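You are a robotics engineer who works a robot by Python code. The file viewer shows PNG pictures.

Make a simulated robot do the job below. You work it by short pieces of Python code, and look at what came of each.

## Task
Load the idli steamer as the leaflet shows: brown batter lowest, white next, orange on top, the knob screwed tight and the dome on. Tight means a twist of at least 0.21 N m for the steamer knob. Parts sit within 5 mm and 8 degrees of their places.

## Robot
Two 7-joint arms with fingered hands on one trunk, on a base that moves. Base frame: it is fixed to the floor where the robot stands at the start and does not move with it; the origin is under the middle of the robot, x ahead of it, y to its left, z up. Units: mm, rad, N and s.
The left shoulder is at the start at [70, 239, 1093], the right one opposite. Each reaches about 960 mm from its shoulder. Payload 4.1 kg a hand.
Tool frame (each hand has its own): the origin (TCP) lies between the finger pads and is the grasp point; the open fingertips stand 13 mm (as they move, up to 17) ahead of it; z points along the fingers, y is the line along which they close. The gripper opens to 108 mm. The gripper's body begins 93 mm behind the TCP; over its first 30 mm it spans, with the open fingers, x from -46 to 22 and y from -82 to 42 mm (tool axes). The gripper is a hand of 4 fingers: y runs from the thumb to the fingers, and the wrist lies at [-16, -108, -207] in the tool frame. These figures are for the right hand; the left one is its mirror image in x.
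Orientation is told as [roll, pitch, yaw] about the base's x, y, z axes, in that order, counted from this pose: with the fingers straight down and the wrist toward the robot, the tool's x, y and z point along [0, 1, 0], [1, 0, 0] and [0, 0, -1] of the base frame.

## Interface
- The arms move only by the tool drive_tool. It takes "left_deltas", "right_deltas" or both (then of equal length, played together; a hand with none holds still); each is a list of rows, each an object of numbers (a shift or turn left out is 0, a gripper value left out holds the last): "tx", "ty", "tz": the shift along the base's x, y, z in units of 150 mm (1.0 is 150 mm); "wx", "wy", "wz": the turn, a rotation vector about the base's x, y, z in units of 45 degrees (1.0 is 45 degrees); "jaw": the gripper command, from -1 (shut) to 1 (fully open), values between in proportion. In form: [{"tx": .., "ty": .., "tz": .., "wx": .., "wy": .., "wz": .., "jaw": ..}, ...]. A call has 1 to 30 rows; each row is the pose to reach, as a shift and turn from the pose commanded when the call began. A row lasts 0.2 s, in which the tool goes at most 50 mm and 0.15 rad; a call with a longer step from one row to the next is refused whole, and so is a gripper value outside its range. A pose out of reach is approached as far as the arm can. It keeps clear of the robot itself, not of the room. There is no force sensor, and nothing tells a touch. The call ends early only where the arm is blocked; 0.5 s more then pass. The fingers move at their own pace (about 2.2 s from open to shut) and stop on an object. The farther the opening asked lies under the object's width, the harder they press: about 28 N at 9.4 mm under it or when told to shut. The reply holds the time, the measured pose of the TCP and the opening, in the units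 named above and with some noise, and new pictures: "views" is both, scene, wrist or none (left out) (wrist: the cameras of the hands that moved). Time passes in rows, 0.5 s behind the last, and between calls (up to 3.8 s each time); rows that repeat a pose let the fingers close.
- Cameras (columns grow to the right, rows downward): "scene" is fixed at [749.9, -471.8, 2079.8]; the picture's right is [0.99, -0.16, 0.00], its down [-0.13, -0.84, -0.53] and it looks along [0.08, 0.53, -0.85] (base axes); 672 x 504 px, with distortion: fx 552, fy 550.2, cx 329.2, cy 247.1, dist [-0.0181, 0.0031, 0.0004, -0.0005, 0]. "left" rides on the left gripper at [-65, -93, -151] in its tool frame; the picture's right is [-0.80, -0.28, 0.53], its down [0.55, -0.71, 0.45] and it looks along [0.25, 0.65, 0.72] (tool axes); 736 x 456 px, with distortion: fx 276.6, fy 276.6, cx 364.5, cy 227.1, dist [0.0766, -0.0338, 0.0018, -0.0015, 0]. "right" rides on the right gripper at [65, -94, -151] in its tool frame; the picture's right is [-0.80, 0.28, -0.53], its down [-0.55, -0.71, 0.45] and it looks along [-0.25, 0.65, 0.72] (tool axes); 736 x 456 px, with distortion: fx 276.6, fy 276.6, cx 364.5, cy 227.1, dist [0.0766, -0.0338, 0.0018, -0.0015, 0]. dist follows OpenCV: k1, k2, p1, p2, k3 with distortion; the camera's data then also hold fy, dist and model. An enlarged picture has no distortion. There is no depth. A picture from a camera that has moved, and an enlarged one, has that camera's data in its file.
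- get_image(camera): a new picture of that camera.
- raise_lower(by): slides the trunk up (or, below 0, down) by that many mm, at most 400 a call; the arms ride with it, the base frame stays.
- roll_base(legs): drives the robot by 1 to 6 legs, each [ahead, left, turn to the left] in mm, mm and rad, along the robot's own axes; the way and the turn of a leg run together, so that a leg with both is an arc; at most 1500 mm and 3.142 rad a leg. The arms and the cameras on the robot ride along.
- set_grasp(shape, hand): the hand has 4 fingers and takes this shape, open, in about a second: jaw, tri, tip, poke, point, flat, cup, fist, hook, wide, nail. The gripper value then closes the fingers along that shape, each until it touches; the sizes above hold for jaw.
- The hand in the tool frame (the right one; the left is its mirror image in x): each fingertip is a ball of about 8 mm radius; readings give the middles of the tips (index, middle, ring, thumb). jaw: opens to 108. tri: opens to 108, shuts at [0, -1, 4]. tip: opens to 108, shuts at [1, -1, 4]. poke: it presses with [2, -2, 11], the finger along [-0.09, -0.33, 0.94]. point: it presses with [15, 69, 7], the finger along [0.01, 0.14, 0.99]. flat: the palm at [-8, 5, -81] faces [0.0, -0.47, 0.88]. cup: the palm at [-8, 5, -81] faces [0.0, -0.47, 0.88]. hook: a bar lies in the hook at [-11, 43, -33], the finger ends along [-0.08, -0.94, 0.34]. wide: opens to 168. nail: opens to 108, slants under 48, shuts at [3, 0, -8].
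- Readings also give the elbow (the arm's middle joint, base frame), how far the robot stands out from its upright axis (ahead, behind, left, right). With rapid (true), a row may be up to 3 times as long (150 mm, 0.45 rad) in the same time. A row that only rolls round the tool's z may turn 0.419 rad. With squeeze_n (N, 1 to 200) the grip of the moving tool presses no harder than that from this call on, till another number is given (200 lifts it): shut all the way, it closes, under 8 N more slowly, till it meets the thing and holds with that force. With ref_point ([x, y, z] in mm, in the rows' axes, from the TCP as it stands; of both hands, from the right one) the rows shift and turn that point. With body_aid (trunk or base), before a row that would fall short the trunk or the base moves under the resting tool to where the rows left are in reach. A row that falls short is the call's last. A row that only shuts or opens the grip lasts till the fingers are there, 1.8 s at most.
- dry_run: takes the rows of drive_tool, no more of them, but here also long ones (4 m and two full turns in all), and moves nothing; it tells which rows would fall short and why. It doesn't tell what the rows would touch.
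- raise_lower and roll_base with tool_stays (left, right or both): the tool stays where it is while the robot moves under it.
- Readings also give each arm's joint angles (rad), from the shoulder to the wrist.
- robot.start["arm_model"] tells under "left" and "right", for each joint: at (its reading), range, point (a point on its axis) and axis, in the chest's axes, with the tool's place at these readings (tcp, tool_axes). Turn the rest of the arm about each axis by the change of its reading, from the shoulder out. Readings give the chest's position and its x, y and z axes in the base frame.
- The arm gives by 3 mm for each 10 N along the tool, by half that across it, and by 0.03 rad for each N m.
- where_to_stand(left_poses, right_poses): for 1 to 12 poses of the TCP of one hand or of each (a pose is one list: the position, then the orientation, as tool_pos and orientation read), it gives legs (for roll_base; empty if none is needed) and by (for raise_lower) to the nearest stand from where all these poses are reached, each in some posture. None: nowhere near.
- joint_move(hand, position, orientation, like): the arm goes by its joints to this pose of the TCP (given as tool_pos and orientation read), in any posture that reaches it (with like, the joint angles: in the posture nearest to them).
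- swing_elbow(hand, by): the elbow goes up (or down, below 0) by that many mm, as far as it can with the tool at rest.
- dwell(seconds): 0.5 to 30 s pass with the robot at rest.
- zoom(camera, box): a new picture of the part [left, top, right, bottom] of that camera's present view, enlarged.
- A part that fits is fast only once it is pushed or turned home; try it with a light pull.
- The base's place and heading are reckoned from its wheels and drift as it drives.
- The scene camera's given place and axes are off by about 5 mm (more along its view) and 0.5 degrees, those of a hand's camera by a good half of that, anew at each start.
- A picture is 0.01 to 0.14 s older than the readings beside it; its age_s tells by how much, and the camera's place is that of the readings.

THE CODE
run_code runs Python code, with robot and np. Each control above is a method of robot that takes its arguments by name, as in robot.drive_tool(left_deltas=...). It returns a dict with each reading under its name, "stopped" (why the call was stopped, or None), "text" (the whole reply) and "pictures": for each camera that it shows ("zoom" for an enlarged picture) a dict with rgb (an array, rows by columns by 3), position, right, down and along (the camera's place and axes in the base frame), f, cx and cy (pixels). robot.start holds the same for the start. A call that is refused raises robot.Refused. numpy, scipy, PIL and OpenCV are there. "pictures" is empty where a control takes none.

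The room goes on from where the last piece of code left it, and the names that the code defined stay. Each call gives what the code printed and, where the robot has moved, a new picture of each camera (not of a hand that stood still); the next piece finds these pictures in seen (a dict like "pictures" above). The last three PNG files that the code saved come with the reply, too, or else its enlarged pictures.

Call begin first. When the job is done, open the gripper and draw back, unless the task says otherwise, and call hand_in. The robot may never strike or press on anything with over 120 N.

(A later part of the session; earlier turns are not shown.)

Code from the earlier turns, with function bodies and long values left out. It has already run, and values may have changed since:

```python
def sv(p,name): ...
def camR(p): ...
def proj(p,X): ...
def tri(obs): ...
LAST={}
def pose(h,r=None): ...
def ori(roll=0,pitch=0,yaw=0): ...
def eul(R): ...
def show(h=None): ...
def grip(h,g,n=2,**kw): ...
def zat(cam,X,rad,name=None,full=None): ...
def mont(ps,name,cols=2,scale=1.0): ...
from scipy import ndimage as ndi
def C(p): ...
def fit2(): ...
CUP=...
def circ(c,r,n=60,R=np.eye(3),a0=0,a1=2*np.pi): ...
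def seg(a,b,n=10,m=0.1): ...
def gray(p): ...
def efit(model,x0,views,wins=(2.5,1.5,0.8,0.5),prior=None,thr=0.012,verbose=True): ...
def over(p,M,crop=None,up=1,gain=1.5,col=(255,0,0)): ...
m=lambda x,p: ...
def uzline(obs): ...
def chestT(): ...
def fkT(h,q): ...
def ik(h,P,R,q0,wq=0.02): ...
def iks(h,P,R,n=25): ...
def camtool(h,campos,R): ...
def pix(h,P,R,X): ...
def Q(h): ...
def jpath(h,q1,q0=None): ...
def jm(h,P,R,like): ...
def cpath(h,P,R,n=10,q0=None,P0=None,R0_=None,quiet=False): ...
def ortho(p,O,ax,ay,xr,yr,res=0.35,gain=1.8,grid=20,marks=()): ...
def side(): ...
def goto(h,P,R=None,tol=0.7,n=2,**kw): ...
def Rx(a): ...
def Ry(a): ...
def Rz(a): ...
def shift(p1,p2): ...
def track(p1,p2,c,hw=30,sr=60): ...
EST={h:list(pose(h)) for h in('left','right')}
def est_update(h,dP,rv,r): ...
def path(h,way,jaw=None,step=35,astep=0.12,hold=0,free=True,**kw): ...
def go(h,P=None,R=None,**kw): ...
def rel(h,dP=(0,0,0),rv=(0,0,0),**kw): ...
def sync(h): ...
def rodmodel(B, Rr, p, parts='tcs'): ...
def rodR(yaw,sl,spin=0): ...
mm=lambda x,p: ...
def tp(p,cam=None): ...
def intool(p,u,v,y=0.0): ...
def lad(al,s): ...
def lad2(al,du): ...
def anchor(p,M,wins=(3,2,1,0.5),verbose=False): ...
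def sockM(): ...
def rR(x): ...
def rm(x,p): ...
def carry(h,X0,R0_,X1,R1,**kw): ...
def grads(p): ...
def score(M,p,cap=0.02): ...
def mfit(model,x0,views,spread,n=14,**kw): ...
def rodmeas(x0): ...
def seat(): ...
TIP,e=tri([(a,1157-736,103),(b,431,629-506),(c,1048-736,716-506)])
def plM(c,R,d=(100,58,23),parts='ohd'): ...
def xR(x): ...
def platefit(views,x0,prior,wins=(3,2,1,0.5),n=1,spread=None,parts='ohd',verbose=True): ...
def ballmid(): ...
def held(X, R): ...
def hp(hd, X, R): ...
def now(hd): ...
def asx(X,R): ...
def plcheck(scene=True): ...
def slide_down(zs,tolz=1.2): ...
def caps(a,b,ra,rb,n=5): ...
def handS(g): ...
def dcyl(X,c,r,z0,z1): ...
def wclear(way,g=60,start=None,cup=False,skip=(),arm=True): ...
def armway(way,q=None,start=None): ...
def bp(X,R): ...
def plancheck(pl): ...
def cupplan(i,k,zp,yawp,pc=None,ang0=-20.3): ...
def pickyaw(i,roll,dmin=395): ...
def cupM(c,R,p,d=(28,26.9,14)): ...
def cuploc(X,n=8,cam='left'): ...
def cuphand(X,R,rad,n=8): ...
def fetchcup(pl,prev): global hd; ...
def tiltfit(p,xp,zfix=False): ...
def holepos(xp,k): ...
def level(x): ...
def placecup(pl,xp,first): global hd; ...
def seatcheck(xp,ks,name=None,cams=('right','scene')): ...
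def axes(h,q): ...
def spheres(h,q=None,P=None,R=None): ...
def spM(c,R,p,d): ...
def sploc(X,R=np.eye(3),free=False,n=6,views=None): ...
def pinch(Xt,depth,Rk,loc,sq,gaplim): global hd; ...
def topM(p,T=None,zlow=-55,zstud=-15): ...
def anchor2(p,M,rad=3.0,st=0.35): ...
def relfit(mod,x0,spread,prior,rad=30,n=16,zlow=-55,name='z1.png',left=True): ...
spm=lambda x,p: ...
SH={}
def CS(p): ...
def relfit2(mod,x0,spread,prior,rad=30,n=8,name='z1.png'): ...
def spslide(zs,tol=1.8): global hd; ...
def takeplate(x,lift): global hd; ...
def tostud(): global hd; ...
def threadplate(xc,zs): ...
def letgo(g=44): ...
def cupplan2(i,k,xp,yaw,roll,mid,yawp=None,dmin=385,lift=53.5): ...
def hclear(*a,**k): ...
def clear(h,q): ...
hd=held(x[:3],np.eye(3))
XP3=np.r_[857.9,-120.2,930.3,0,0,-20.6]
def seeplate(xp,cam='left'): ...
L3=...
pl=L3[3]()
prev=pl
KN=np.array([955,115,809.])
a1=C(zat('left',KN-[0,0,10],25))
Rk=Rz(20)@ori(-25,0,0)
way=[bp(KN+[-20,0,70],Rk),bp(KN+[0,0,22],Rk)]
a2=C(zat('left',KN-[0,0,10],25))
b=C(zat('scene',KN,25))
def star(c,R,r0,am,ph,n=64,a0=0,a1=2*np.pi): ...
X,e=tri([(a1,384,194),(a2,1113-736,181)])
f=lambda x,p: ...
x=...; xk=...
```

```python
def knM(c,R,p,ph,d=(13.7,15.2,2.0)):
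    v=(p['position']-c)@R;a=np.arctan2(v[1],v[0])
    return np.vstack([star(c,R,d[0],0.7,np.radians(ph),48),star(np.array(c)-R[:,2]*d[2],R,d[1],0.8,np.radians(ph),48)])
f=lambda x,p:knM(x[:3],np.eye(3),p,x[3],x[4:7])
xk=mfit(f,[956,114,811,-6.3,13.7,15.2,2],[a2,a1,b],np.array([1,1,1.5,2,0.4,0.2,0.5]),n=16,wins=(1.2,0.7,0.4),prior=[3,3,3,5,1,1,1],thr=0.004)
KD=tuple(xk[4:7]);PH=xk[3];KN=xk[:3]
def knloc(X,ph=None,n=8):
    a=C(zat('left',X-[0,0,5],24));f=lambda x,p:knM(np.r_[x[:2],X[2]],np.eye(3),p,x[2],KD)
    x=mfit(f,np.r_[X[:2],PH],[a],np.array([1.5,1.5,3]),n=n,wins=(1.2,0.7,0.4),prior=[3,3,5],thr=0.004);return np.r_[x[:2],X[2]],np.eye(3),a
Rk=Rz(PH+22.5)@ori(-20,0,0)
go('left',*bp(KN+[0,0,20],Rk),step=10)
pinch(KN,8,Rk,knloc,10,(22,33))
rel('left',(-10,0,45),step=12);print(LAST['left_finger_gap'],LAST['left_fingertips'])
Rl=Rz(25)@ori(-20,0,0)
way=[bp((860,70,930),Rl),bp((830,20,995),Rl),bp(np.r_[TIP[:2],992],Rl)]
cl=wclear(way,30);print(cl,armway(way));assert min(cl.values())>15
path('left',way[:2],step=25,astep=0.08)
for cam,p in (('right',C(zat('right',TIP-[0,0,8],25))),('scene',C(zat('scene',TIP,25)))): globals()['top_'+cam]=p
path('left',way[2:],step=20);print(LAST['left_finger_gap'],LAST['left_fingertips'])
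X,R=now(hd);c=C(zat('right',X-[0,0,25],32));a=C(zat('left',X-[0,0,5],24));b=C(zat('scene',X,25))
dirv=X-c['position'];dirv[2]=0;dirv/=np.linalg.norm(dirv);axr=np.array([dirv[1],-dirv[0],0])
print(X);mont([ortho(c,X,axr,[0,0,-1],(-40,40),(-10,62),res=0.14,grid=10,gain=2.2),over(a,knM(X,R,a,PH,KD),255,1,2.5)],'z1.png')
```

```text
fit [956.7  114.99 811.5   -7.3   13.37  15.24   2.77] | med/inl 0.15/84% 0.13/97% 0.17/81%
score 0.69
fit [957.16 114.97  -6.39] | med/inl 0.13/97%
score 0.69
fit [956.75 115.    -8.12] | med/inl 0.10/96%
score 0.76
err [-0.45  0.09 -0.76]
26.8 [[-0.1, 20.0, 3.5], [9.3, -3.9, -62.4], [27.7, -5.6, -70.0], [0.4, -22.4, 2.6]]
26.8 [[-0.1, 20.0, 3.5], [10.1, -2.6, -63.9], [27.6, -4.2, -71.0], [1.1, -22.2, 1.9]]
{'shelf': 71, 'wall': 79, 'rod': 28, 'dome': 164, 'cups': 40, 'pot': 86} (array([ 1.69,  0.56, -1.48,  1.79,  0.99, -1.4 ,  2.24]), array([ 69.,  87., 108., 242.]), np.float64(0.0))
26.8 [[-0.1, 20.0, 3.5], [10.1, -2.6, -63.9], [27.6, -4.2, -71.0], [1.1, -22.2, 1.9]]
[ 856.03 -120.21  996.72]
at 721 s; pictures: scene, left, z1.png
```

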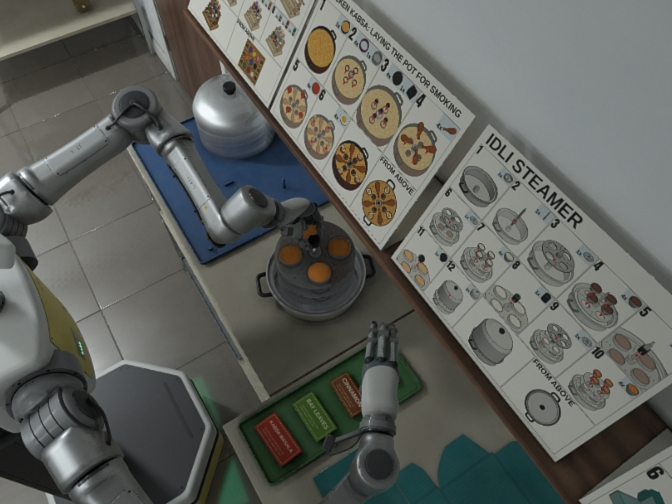

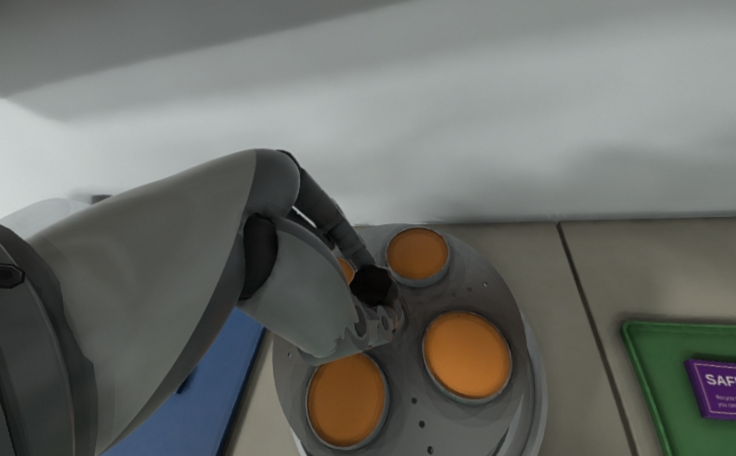

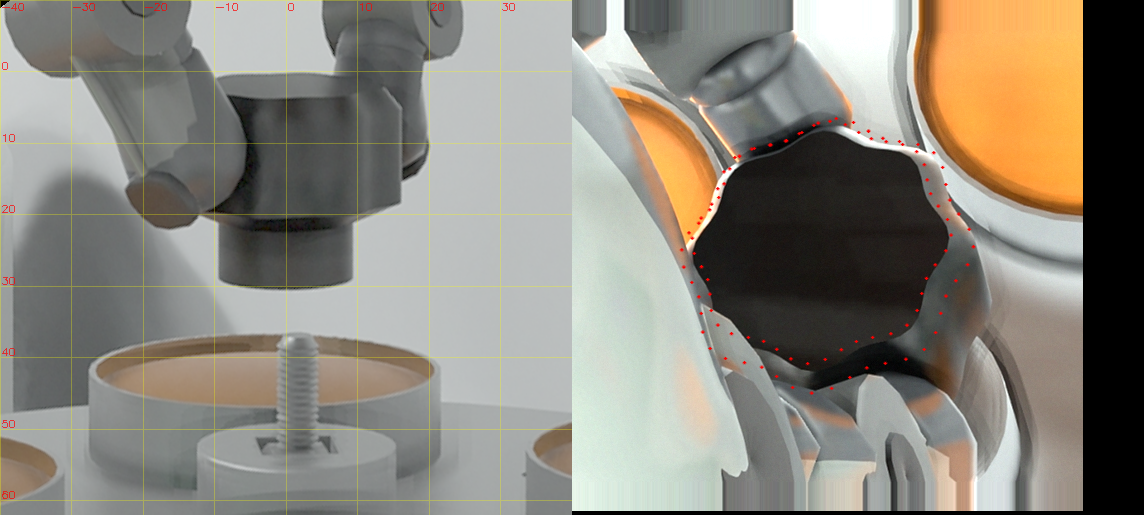

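```python
def studM(p):
    c=p['position']-TIP;a=np.arctan2(c[1],c[0]);out=[]
    for s in(-1,1):
        e=2.8*np.array([np.cos(a+s*np.pi/2),np.sin(a+s*np.pi/2),0]);out.append(seg(TIP+e-[0,0,13],TIP+e-[0,0,1.5],14,0))
    out.append(circ(TIP,2.1,20));out.append(circ(TIP-[0,0,16.0],14,30,a0=a-2.2,a1=a+2.2));return np.vstack(out)
TV=[anchor2(p,studM(p),3.5) for p in(top_right,top_scene)]
for p in TV: SH[p['cam']]=p['shift']
KH=27.5
def knfull(x,p):
    R=Ry(x[4])@Rx(x[3]);c=np.array(x[:3]);v=(p['position']-c)@R;a=np.arctan2(v[1],v[0]);o=[]
    if p['cam']!='right': o.append(knM(c,R,p,x[5],KD))
    else: o.append(star(c,R,KD[0],0.7,np.radians(x[5]),24,a-0.6,a+1.8))
    if p['cam']!='left':
        o.append(circ(c-R[:,2]*KH,9.4,24,R,a-1.5,a+1.5))
        o.append(star(c-R[:,2]*17,R,KD[1],0.8,np.radians(x[5]),20,a-0.6,a+1.5))
    if p['cam']=='right':
        for s in(-1,1):
            e=R@[9.4*np.cos(a+s*np.pi/2),9.4*np.sin(a+s*np.pi/2),0];o.append(seg(c+e-R[:,2]*20.5,c+e-R[:,2]*27,10,0))
    return np.vstack(o)
X,R=now(hd);ph=PH+asx(X,R)[5]
x=relfit2(knfull,np.r_[X,0,0,ph],[1.5,1.5,1.5,2,2,2],[3,3,3,4,4,4],n=20,name='z2.png');R=Ry(x[4])@Rx(x[3]);print('bottom - stud',x[:3]-R[:,2]*KH-TIP)
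mont([over(p,studM(p),80,2,2) for p in TV],'z1.png')
```

```text
anchor right [-0.86  0.31] 0.77
anchor scene [-0.67 -1.36] 0.86
fit [ 855.63 -121.77  996.43   -0.81    0.41    5.     -1.56    0.35] | med/inl 0.06/76% 0.19/75% 0.17/88%
score 0.78
bottom - stud [-2.52 -1.3   7.93]
at 721 s; pictures: z2.png, z1.png
```

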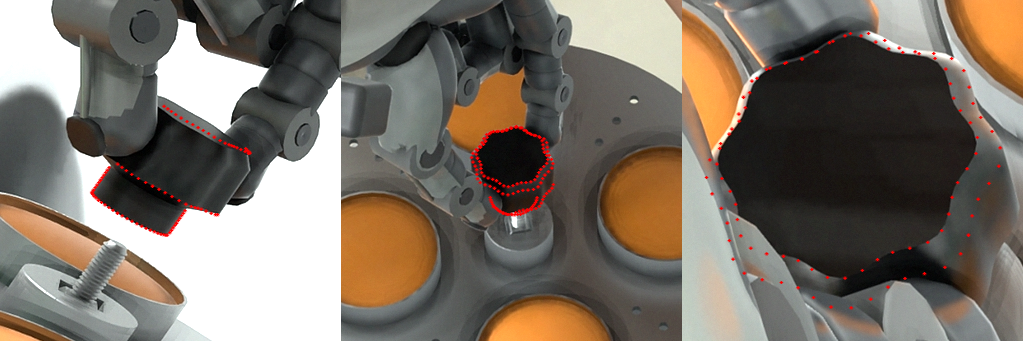

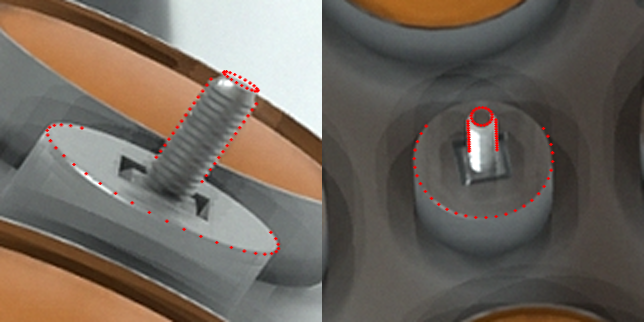

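```python
def studM(p):
    c=p['position']-TIP;a=np.arctan2(c[1],c[0]);out=[]
    for s in(-1,1):
        e=2.8*np.array([np.cos(a+s*np.pi/2),np.sin(a+s*np.pi/2),0]);out.append(seg(TIP+e-[0,0,13],TIP+e-[0,0,1.5],14,0))
    out.append(circ(TIP,2.1,24));out.append(circ(TIP-[0,0,15.4],14,16,a0=a-2.2,a1=a+2.2));return np.vstack(out)
TV=[anchor2(p,studM(p),3.5) for p in(top_right,top_scene)]
for p in TV: SH[p['cam']]=p['shift']
x=relfit2(knfull,x,[0.7,0.7,0.7,1,1,1],[3,3,3,4,4,4],n=6,name=None)
hd=held(x[:3],xR(x))
psi0=eul(EST['left'][1])[2];K0=x[5]-psi0;print('lobe angle - hand yaw',K0)
def kpose(psi,z,off=(0,0)): return hp(hd,np.r_[TIP[:2]+off,z],Rz(psi+K0))
go('left',*kpose(25,996),step=3,free=False)
LOG=[]
def kmeas(psi,z,n=4,name=None):
    f=relfit2;import io,contextlib
    with contextlib.redirect_stdout(io.StringIO()):
        x=relfit2(knfull,np.r_[TIP[:2],z,0,0,psi+K0],[2,2,2,1,1,1],[3,3,3,2,2,3],n=n,name=name)
    return x
for seq in ([48,70],[48,25,2,-20]):
    for psi in seq:
        way=[kpose(p,996) for p in np.linspace(eul(EST['left'][1])[2],psi,5)[1:]]
        r=path('left',way,free=False);x=kmeas(psi,996,n=10)
        print(psi,'knob-axis',x[:3]-np.r_[TIP[:2],996],x[3:5],'%.1f'%(x[5]-psi-K0),'read-cmd',pose('left')[0]-EST['left'][0],'q6,q7',Q('left')[5:],'clear',clear('left',Q('left')))
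x=kmeas(-20,996,n=10,name='z1.png')
```

```text
anchor right [-1.09  0.63] 0.74
anchor scene [-0.55 -1.05] 0.87
fit [ 855.64 -121.67  996.82   -0.62    0.19    5.22   -1.33    0.58] | med/inl 0.07/75% 0.21/72% 0.18/87%
score 0.77
lobe angle - hand yaw -19.8792130119379
48 knob-axis [-0.85  1.06  1.83] [-0.17  0.41] 0.7 read-cmd [-0.13  0.05  1.17] q6,q7 [-1.68  2.57] clear [ 51. 180. 225. 213.]
70 knob-axis [-0.99  0.19  0.88] [ 1.25 -0.35] -1.2 read-cmd [0.64 0.46 1.17] q6,q7 [-1.84  2.84] clear [ 27. 199. 223. 198.]
48 knob-axis [0.37 1.28 0.31] [-1.21  0.49] 4.3 read-cmd [1.76 0.66 0.57] q6,q7 [-1.64  2.58] clear [ 51. 179. 224. 211.]
25 knob-axis [1.23 0.13 1.22] [ 2.35 -0.75] 5.2 read-cmd [0.33 0.59 1.77] q6,q7 [-1.37  2.26] clear [ 72. 161. 224. 239.]
2 knob-axis [ 2.41 -0.2   1.57] [-1.02  1.34] 3.7 read-cmd [ 0.8  -0.77  0.87] q6,q7 [-1.04  1.89] clear [ 60. 147. 225. 276.]
-20 knob-axis [ 2.55 -0.17 -0.  ] [0.52 0.6 ] 5.3 read-cmd [-0.21  0.56 -0.33] q6,q7 [-0.79  1.36] clear [ 25. 139. 223. 298.]
at 731 s; pictures: scene, left, z1.png
```

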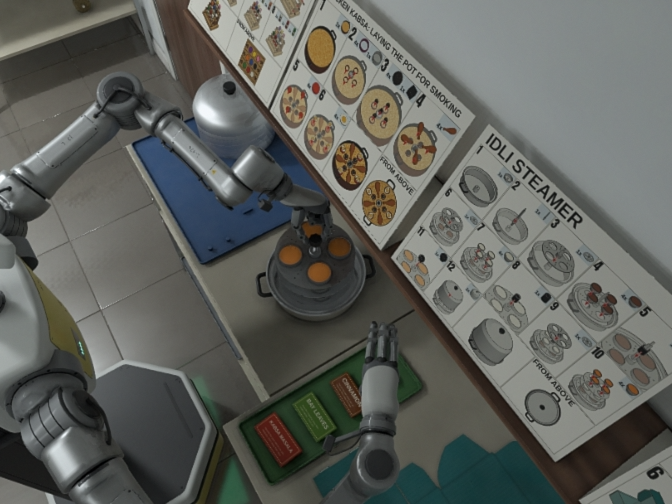

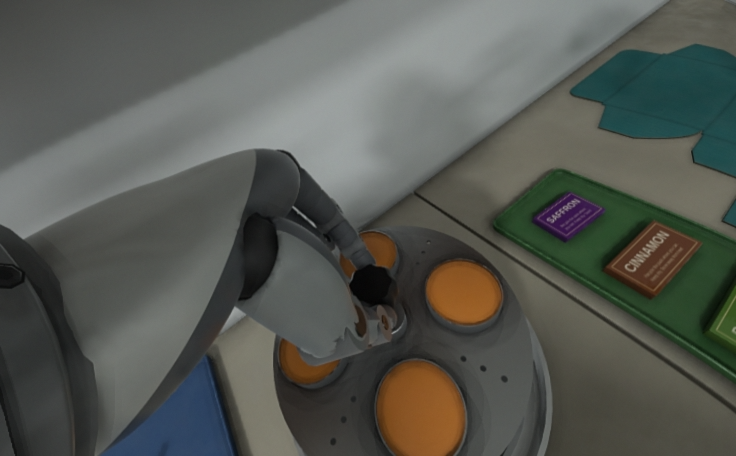

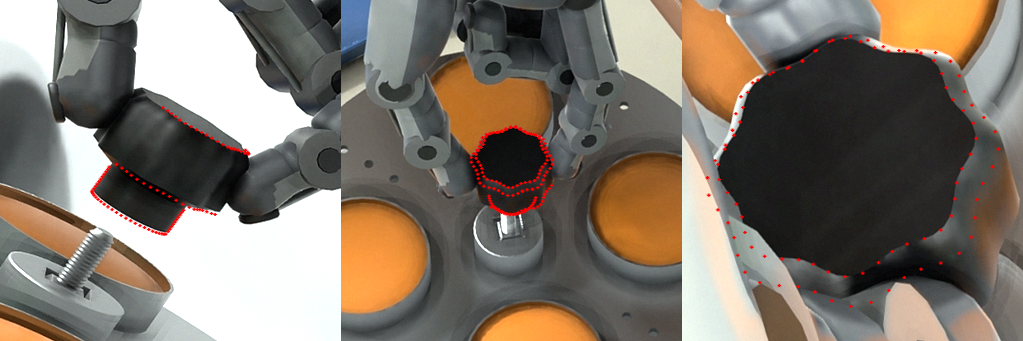

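```python
def shift2d(p,M,rad=3.5,st=0.3):
    R=camR(p);a=proj(p,M[:,:3]);t=proj(p,M[:,:3]+0.1*M[:,3:])-a;t/=np.linalg.norm(t,axis=1)[:,None]+1e-12
    sc_=p['f']/np.median((M[:,:3]-p['position'])@p['along']);g=np.arange(-rad,rad+.01,st);I,J=np.meshgrid(g,g,indexing='ij')
    gx,gy=grads(p);U=a[:,0]+I[...,None]*sc_;Vv=a[:,1]+J[...,None]*sc_
    X=ndi.map_coordinates(gx,[Vv,U],order=1);Y=ndi.map_coordinates(gy,[Vv,U],order=1)
    S=np.clip(np.abs(-t[:,1]*X+t[:,0]*Y)-np.abs(t[:,0]*X+t[:,1]*Y),0,0.03).mean(-1)/0.03
    i,j=np.unravel_index(S.argmax(),S.shape)
    f=lambda x,pp:np.c_[M[:,:3]+R[:,0]*x[0]+R[:,1]*x[1],M[:,3:]]
    x=efit(f,[g[i],g[j]],[p],wins=(0.5,0.4),verbose=False,thr=0.006,prior=[0.5,0.5]);return R[:,0]*x[0]+R[:,1]*x[1],S.max()
def neckM(c,p):
    v=p['position']-c;a=np.arctan2(v[1],v[0]);o=[circ(c-[0,0,KH],9.4,30,a0=a-1.5,a1=a+1.5)]
    for s in(-1,1):
        e=np.array([9.4*np.cos(a+s*np.pi/2),9.4*np.sin(a+s*np.pi/2),0]);o.append(seg(c+e-[0,0,21],c+e-[0,0,27],12,0))
    return np.vstack(o)
def kmeas(X,ph,name=None,phs=(-4,0,4)):
    X=np.array(X,float);b=CS(zat('right',X-[0,0,20],25));c=CS(zat('scene',X,25))
    M1=neckM(X,b);d1,s1=shift2d(b,M1);best=None
    for dp in phs:
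        M=np.vstack([star(X-[0,0,KD[2]],np.eye(3),KD[1],0.8,np.radians(ph+dp),64)]);v=c['position']-X;az=np.arctan2(v[1],v[0])
        far=np.cos(np.arctan2(M[:,1]-X[1],M[:,0]-X[0])-az)<0.25
        M=np.vstack([M[far],star(X,np.eye(3),KD[0],0.7,np.radians(ph+dp),20,az-1.2,az+1.2),star(X-[0,0,17],np.eye(3),KD[1],0.8,np.radians(ph+dp),20,az-1.2,az+1.2)])
        d2,s2=shift2d(c,M)
        if best is None or s2>best[1]: best=(d2,s2,M,dp)
    d2,s2,M2,dp=best
    Xn,e=tri([(b,*proj(b,X+d1)[0]),(c,*proj(c,X+d2)[0])])
    if name: mont([over(b,np.c_[M1[:,:3]+d1,M1[:,3:]],110,2,2.2),over(c,np.c_[M2[:,:3]+d2,M2[:,3:]],73,3,2.2)],name)
    return Xn,ph+dp,(round(s1,2),round(s2,2),round(e[0],2))
def turn(psi,z,**kw):
    p0=eul(EST['left'][1])[2];z0=now(hd)[0][2];n=max(1,int(np.ceil(abs(psi-p0)/7.6)))
    return path('left',[kpose(p0+(psi-p0)*s,z0+(z-z0)*s) for s in np.linspace(0,1,n+1)[1:]],free=False,astep=0.145,**kw)
LOG=[]
for psi in (-20,10,40,70,48,25,2,-20):
    turn(psi,996);X,ph,q=kmeas(np.r_[TIP[:2],997],psi+K0+3,'z1.png' if psi==70 else None);d=X-np.r_[TIP[:2],996];LOG.append(np.r_[psi,d]);print(psi,d,ph-psi-K0,q)
LOG=np.array(LOG);A=[];bb=[]
for l in LOG:
    A.append(np.c_[np.eye(2),Rz(l[0])[:2,:2]]);bb.append(l[1:3])
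sol=np.linalg.lstsq(np.vstack(A),np.concatenate(bb),rcond=None)[0];print(sol,(np.vstack(A)@sol-np.concatenate(bb)).reshape(-1,2).T)
```

```text
-20 [ 2.15 -0.18  0.23] 7.0 (np.float64(1.0), np.float64(0.93), np.float64(0.02))
10 [-0.41  0.23  1.8 ] 3.0 (np.float64(1.0), np.float64(0.85), np.float64(0.1))
40 [ 0.41 -0.27  1.07] 3.0 (np.float64(1.0), np.float64(0.77), np.float64(0.14))
70 [-0.08  0.76  0.28] -1.0 (np.float64(1.0), np.float64(0.37), np.float64(0.08))
48 [ 0.    1.02 -0.1 ] -1.0 (np.float64(1.0), np.float64(0.53), np.float64(0.34))
25 [0.46 0.92 1.51] 7.0 (np.float64(1.0), np.float64(0.8), np.float64(0.26))
2 [ 2.49 -1.09  0.49] 3.0 (np.float64(1.0), np.float64(0.89), np.float64(0.07))
-20 [ 2.17 -2.2   1.07] 3.0 (np.float64(1.0), np.float64(0.91), np.float64(0.14))
[-0.29 -1.55  1.85  1.13] [[-0.32  1.74 -0.01 -0.64  0.1   0.44 -0.98 -0.34]
 [-0.94 -0.34  0.77 -0.18 -0.44 -0.66  0.73  1.07]]
at 742 s; pictures: scene, z1.png
```

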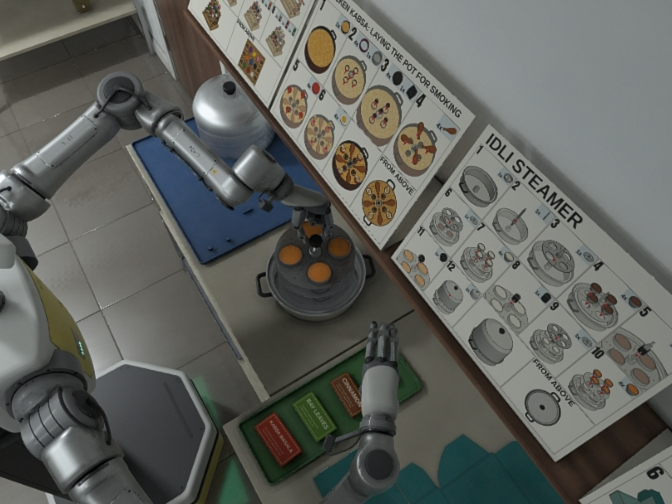

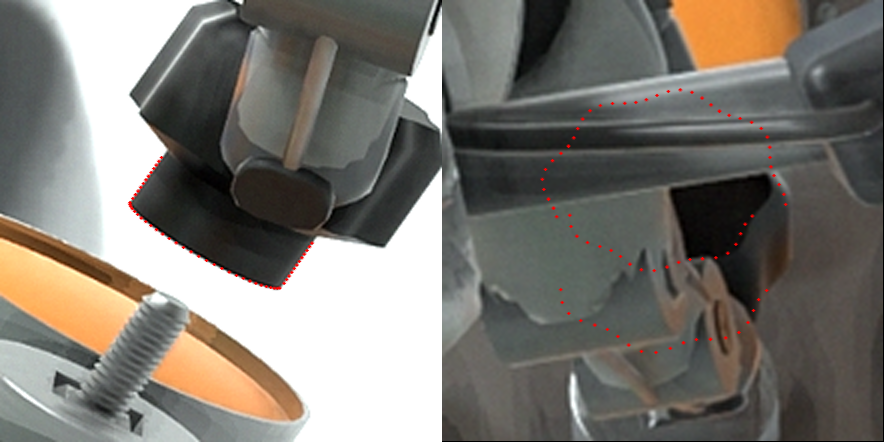

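```python
KOFF=np.zeros(2)
def kpose(psi,z): return hp(hd,np.r_[TIP[:2]+KOFF-sol[:2]-Rz(psi)[:2,:2]@sol[2:],z],Rz(psi+K0))
turn(38,991)
def kstat(z,psi,name=None):
    X,ph,q=kmeas(np.r_[TIP[:2],z],psi+K0+3,name);print('cmd z %.1f'%now(hd)[0][2],'knob foot - stud tip',X-[0,0,KH]-TIP,'lobe %.0f'%ph,[float(v) for v in q],LAST['left_finger_gap']);return X
for it in range(4):
    X=kstat(991.5,38);d=X[:2]-TIP[:2]
    if np.linalg.norm(d)<0.55: break
    KOFF-=d*0.8;go('left',*kpose(38,990.5),free=False)
zc=now(hd)[0][2]
for dz in (2.5,1.5,1.5,1.5):
    zc-=dz;go('left',*kpose(38,zc),step=1,free=False);X=kstat(X[2]-dz/2,38,'z1.png')
print(LAST['left_fingertips'])
```

```text
cmd z 991.0 knob foot - stud tip [-0.06 -1.1   4.05] lobe 21 [1.0, 0.78, 0.04] 27.4
cmd z 990.5 knob foot - stud tip [0.39 0.8  2.82] lobe 25 [1.0, 0.78, 0.14] 27.4
cmd z 990.5 knob foot - stud tip [0.38 0.71 2.76] lobe 25 [1.0, 0.77, 0.14] 26.8
cmd z 990.5 knob foot - stud tip [-0.85 -0.32  2.69] lobe 21 [0.99, 0.77, 0.04] 27.2
cmd z 988.0 knob foot - stud tip [0.06 0.07 0.72] lobe 21 [0.92, 0.77, 0.02] 27.3
cmd z 986.5 knob foot - stud tip [ 0.27 -1.43 -1.73] lobe 21 [0.87, 0.74, 0.02] 27.3
cmd z 985.0 knob foot - stud tip [ 0.53 -1.23 -1.97] lobe 21 [0.88, 0.75, 0.01] 27.3
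cmd z 983.5 knob foot - stud tip [-0.   -0.8  -4.36] lobe 25 [0.92, 0.75, 0.14] 27.3
[[-0.1, 20.0, 3.5], [10.1, -2.6, -63.9], [27.6, -4.2, -71.0], [1.1, -22.2, 1.9]]
at 751 s; pictures: scene, left, z1.png
```

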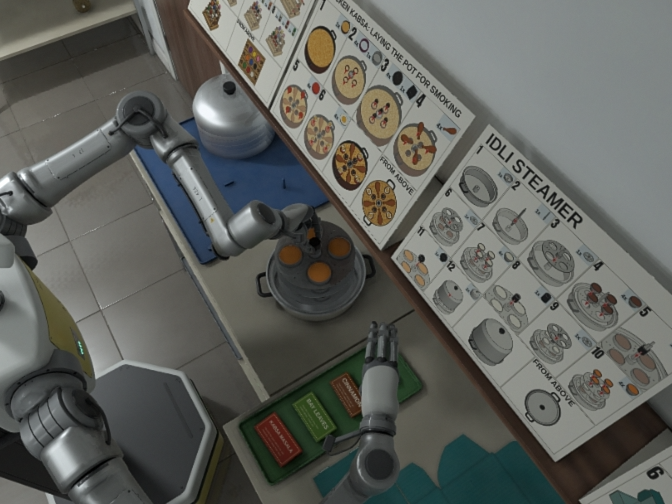

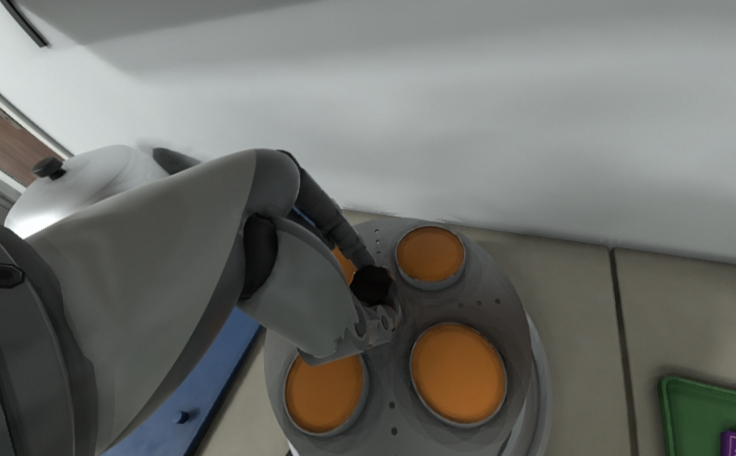

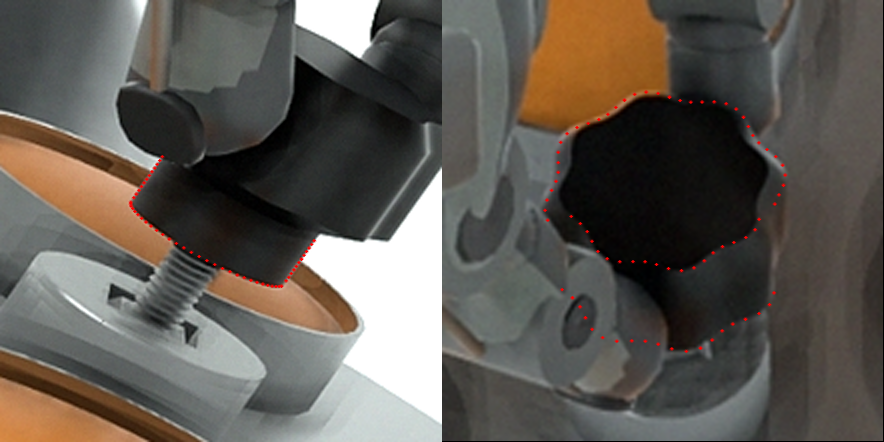

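```python
KOFF+=np.array([-0.1,0.5]);hist=[X[2]]
for i in range(8):
    zc-=1.3;go('left',*kpose(38,zc),step=1.3,free=False);X=kstat(X[2]-0.6,38,'z1.png');hist.append(X[2])
    if X[2]-zc>2.6: break
print(LAST['left_fingertips']);show('left')
```

```text
cmd z 982.2 knob foot - stud tip [-0.23 -0.02 -5.57] lobe 21 [0.92, 0.73, 0.07] 27.3
cmd z 980.9 knob foot - stud tip [-0.6  -0.33 -6.94] lobe 21 [0.94, 0.73, 0.01] 27.3
cmd z 979.6 knob foot - stud tip [-0.22 -1.13 -8.14] lobe 25 [0.87, 0.74, 0.18] 27.3
cmd z 978.3 knob foot - stud tip [-0.27 -0.3  -9.16] lobe 25 [0.89, 0.72, 0.07] 27.3
cmd z 977.0 knob foot - stud tip [ 0.27 -0.67 -9.36] lobe 25 [0.87, 0.73, 0.13] 27.3
cmd z 975.7 knob foot - stud tip [  0.49  -0.35 -10.62] lobe 25 [0.84, 0.71, 0.11] 27.3
cmd z 974.4 knob foot - stud tip [  0.28  -0.27 -11.8 ] lobe 25 [0.88, 0.72, 0.1] 27.5
cmd z 973.1 knob foot - stud tip [ -0.18   0.22 -11.99] lobe 25 [0.83, 0.7, 0.07] 28.0
[[-0.2, 19.5, 3.6], [10.1, -2.6, -63.9], [27.6, -4.2, -71.0], [1.1, -22.2, 1.9]]
left [ 858.36 -118.18  973.2 ] [-19.82  -0.52  37.91] gap 28.0 tip q [ 1.75  0.49 -1.57  1.76  1.04 -1.5   2.49] elb [ 635.92  213.61 1213.3 ]
at 757 s; pictures: scene, left, z1.png
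```

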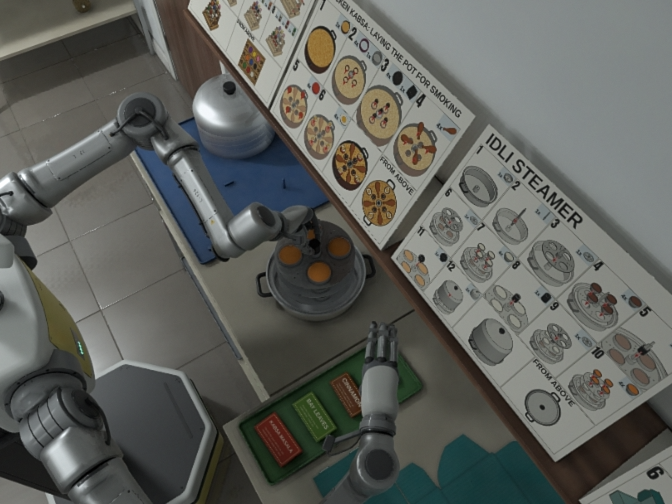

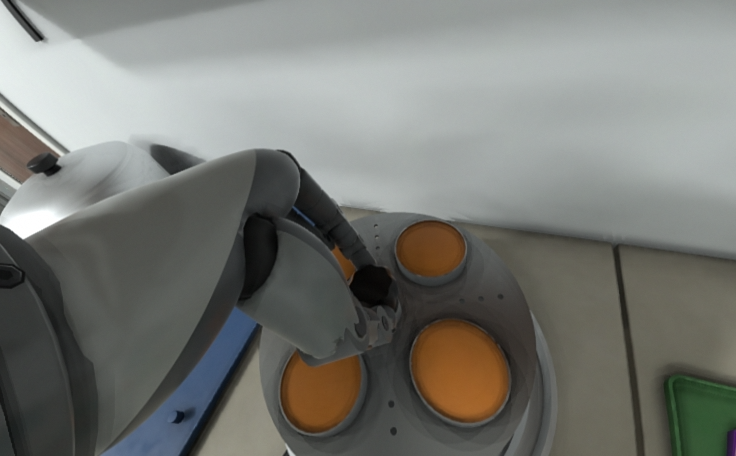

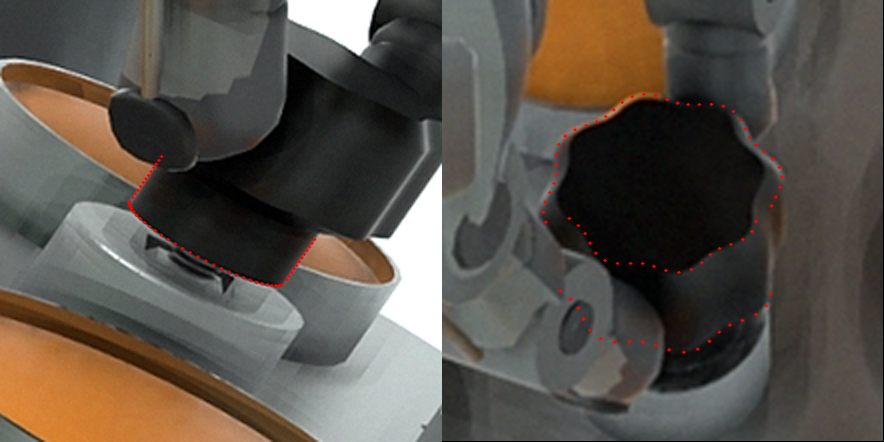

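```python
turn(-20,974.3);X=kstat(976.3,-20);print(LAST['left_fingertips']);show('left')
go('left',*kpose(-20,975.8),free=False)
grip('left',44)
X=kstat(976.3,-20,'z1.png');print(LAST['left_fingertips'])
a=C(zat('left',X,24));sv(over(a,knM(X,np.eye(3),a,-20+K0+3,KD),220,1,2.5),'z2.png')
```

```text
cmd z 974.3 knob foot - stud tip [ -0.78   0.6  -11.98] lobe -37 [0.9, 0.92, 0.01] 28.6
[[-0.2, 19.5, 3.6], [10.1, -2.6, -63.9], [27.6, -4.2, -71.0], [0.9, -22.0, 1.9]]
left [ 859.01 -117.92  973.1 ] [-19.37  -0.46 -20.36] gap 28.6 tip q [ 1.68  0.71 -1.57  1.76  1.19 -0.75  1.4 ] elb [ 619.06  299.31 1209.6 ]
cmd z 975.8 knob foot - stud tip [  0.11  -0.93 -12.09] lobe -33 [0.88, 0.87, 0.1] 42.9
[[0.0, 30.5, 4.4], [8.7, -4.4, -51.9], [27.2, -7.2, -59.9], [2.3, -30.3, 3.6]]
at 762 s; pictures: scene, left, z1.png, z2.png
```

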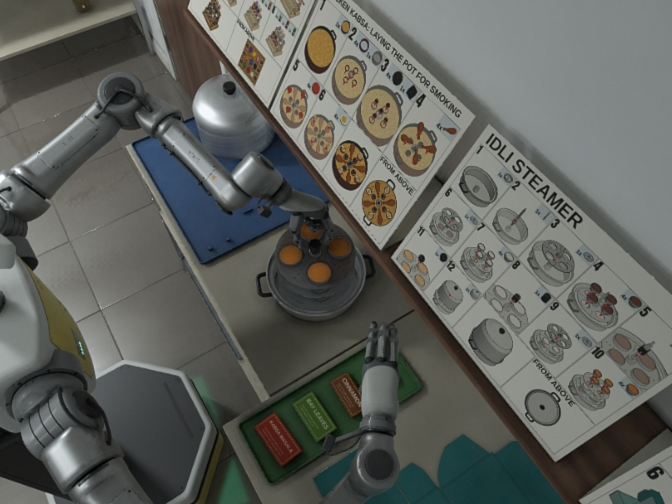

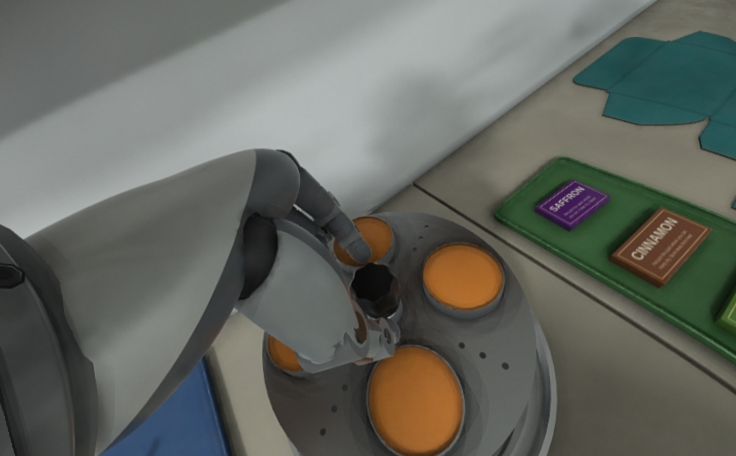

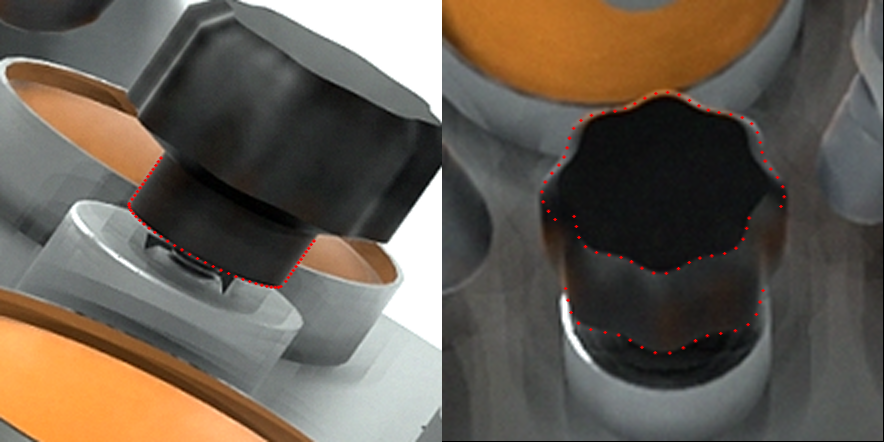

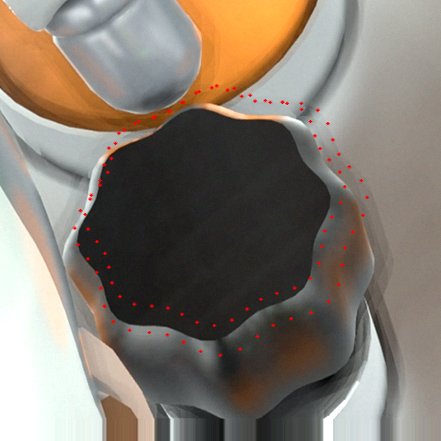

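```python
def lobe(X,ph0):
    c=CS(zat('scene',X,25));out=[]
    for ph in ph0+np.arange(-22.5,22.5,4.5):
        M=star(X-[0,0,KD[2]],np.eye(3),KD[1],0.8,np.radians(ph),64);v=c['position']-X;az=np.arctan2(v[1],v[0])
        far=np.cos(np.arctan2(M[:,1]-X[1],M[:,0]-X[0])-az)<0.25
        M=np.vstack([M[far],star(X,np.eye(3),KD[0],0.7,np.radians(ph),20,az-1.2,az+1.2),star(X-[0,0,17],np.eye(3),KD[1],0.8,np.radians(ph),20,az-1.2,az+1.2)])
        out.append((shift2d(c,M,2.0,0.3)[1],ph))
    s=np.array([o[0] for o in out]);a=np.radians(np.array([o[1] for o in out])-ph0)*8
    w=(s-s.min())**2;return ph0+np.degrees(np.angle((w*np.exp(1j*a)).sum()))/8
ZK=X[2];LB=lobe(X,-34);print(ZK,LB)
def stroke(sq=10,to=-20,press=0.8,rel_=True):
    global ZK,LB
    turn(70,ZK-0.3);grip('left',0,n=1,squeeze_n=sq);grip('left',0,n=1);f0=np.array(LAST['left_fingertips']);g0=LAST['left_finger_gap']
    r=turn(to,ZK-0.3-press);f1=np.array(LAST['left_fingertips']);yaw=eul(pose('left')[1])[2]
    if rel_: grip('left',44)
    X,ph,q=kmeas(np.r_[TIP[:2],ZK-0.2],LB,'z1.png',phs=(0,));lb=lobe(X,LB)
    print('foot-tip',X-[0,0,KH]-TIP,'lobe %.1f'%lb,'gap',g0,'tips x',f0[[0,3],0],f1[[0,3],0],'yaw %.2f'%yaw,r['stopped'])
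    d=lb-LB;ZK=X[2];LB=lb;return d
for i in range(5):
    z0=ZK;d=stroke()
    if abs(d)>9 or z0-ZK<0.05: break
```

```text
976.4124924019391 -33.131038107421475
foot-tip [ -0.01  -1.14 -12.32] lobe -31.1 gap 25.9 tips x [-0.1  1.6] [-0.1  1.6] yaw -20.31 None
foot-tip [ -0.21  -1.19 -12.63] lobe -29.0 gap 27.2 tips x [0.1 1. ] [0.1 1. ] yaw -20.02 None
foot-tip [ -0.25  -0.74 -12.77] lobe -27.9 gap 28.5 tips x [0.4 1.2] [0.  1.2] yaw -20.31 None
foot-tip [  0.    -0.61 -12.92] lobe -26.5 gap 27.3 tips x [0.2 1.3] [0.2 1.3] yaw -20.48 None
foot-tip [ -0.04  -0.71 -13.32] lobe -25.8 gap 25.8 tips x [-1.5  1.2] [0.4 1.2] yaw -20.02 None
at 811 s; pictures: scene, z1.png
```

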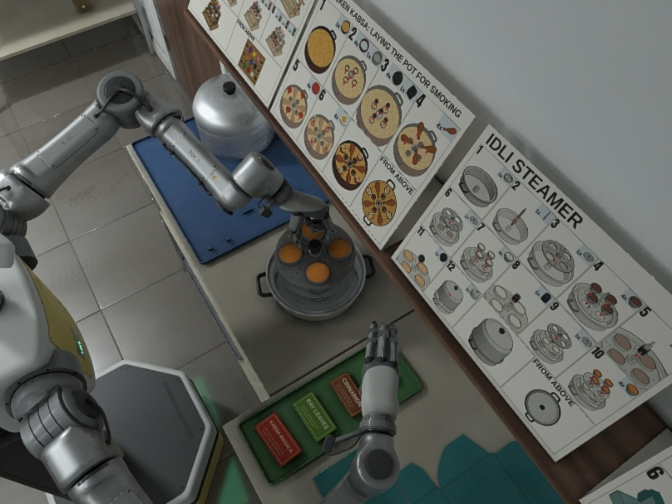

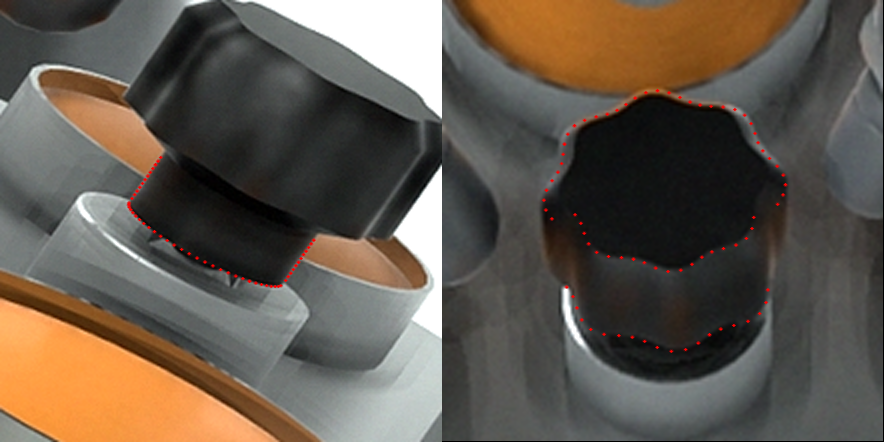

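```python
import inspect
print(ZK,LB,K0,KOFF)
show('left')
```

```text
975.1853140555664 -25.76388115180096 -19.8792130119379 [0.01 0.44]
left [ 858.26 -117.38  972.7 ] [-19.54  -0.17 -19.91] gap 44.8 tip q [ 1.69  0.71 -1.59  1.76  1.19 -0.73  1.42] elb [ 621.09  299.75 1217.2 ]
at 811 s; pictures: none, as the robot has not moved
```

```python
for i in range(6):
    z0=ZK
    d=stroke(sq=10,to=-20,press=0.8,rel_=True)
    if abs(d)>9 or z0-ZK<0.03: print('break',d,z0-ZK);break
print(LAST['text'][:1500])
```

```text
foot-tip [ -0.06  -0.7  -13.51] lobe -25.6 gap 27.5 tips x [-0.1  0.7] [-0.1  0.7] yaw -20.25 None
foot-tip [ -0.07  -0.69 -13.74] lobe -25.1 gap 26.3 tips x [-0.3  1.2] [-0.3  1.2] yaw -20.08 None
foot-tip [ -0.12  -0.57 -14.02] lobe -25.6 gap 26.3 tips x [-0.7  1. ] [-0.7  1. ] yaw -20.48 None
foot-tip [ -0.16  -0.71 -14.28] lobe -26.0 gap 27.9 tips x [-2.   0.5] [-0.6  1.1] yaw -20.31 None
foot-tip [  0.28   0.52 -16.8 ] lobe -26.8 gap 26.9 tips x [0.1 1.4] [-0.9  1.4] yaw -20.25 None
foot-tip [  0.24   0.44 -16.78] lobe -26.3 gap 28.1 tips x [-0.5  0.6] [-0.5  0.6] yaw -20.25 None
break 0.4900452002342064 -0.014591841361948354
Traceback (most recent call last):
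  File "code109", line 5, in <module>
    print(LAST['text'][:1500])
          ~~~~^^^^^^^^
KeyError: 'text'
at 870 s; pictures: scene, left, z1.png
```

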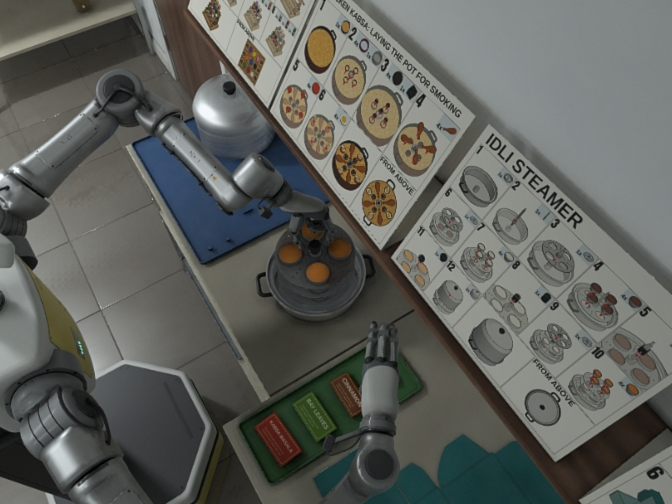

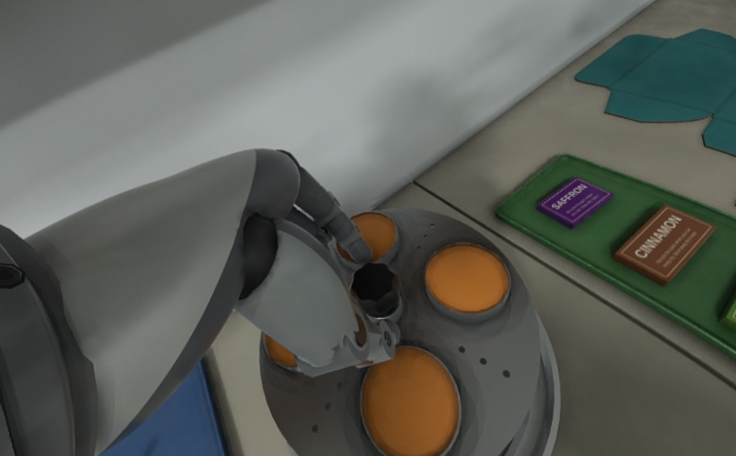

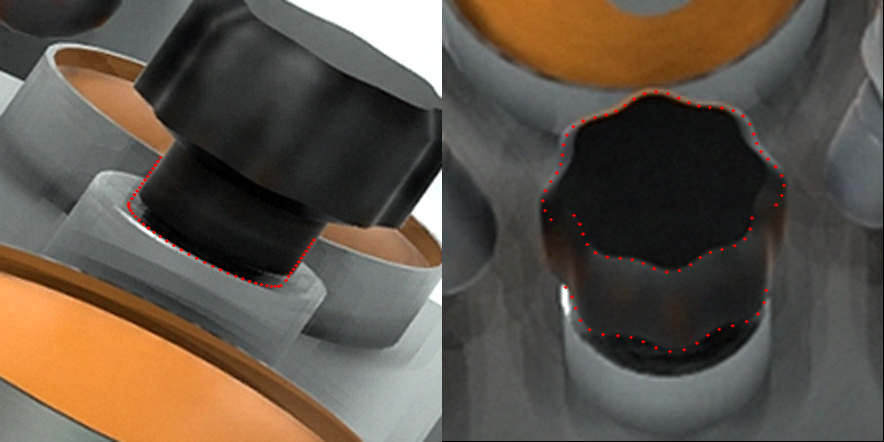

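```python
print(KH,KD)
X=np.r_[TIP[:2]+[-0.1,-0.65],961+KH-14.8]
b=CS(zat('right',X-[0,0,24],16))
M=neckM(X,b)
from PIL import Image
im=np.clip((b['rgb']/255.)**0.55*255,0,255).astype(np.uint8)
b2=dict(b);b2['rgb']=im
print(im.shape)
Image.fromarray(im).resize((im.shape[1]*2,im.shape[0]*2),Image.LANCZOS).save('z2.png')
mont([over(b,M,140,3,2.2)],'z1.png')
```

```text
27.5 (np.float64(13.37314434308721), np.float64(15.243890850427182), np.float64(2.7721943373045907))
(454, 736, 3)
at 870 s; pictures: z2.png, z1.png
```

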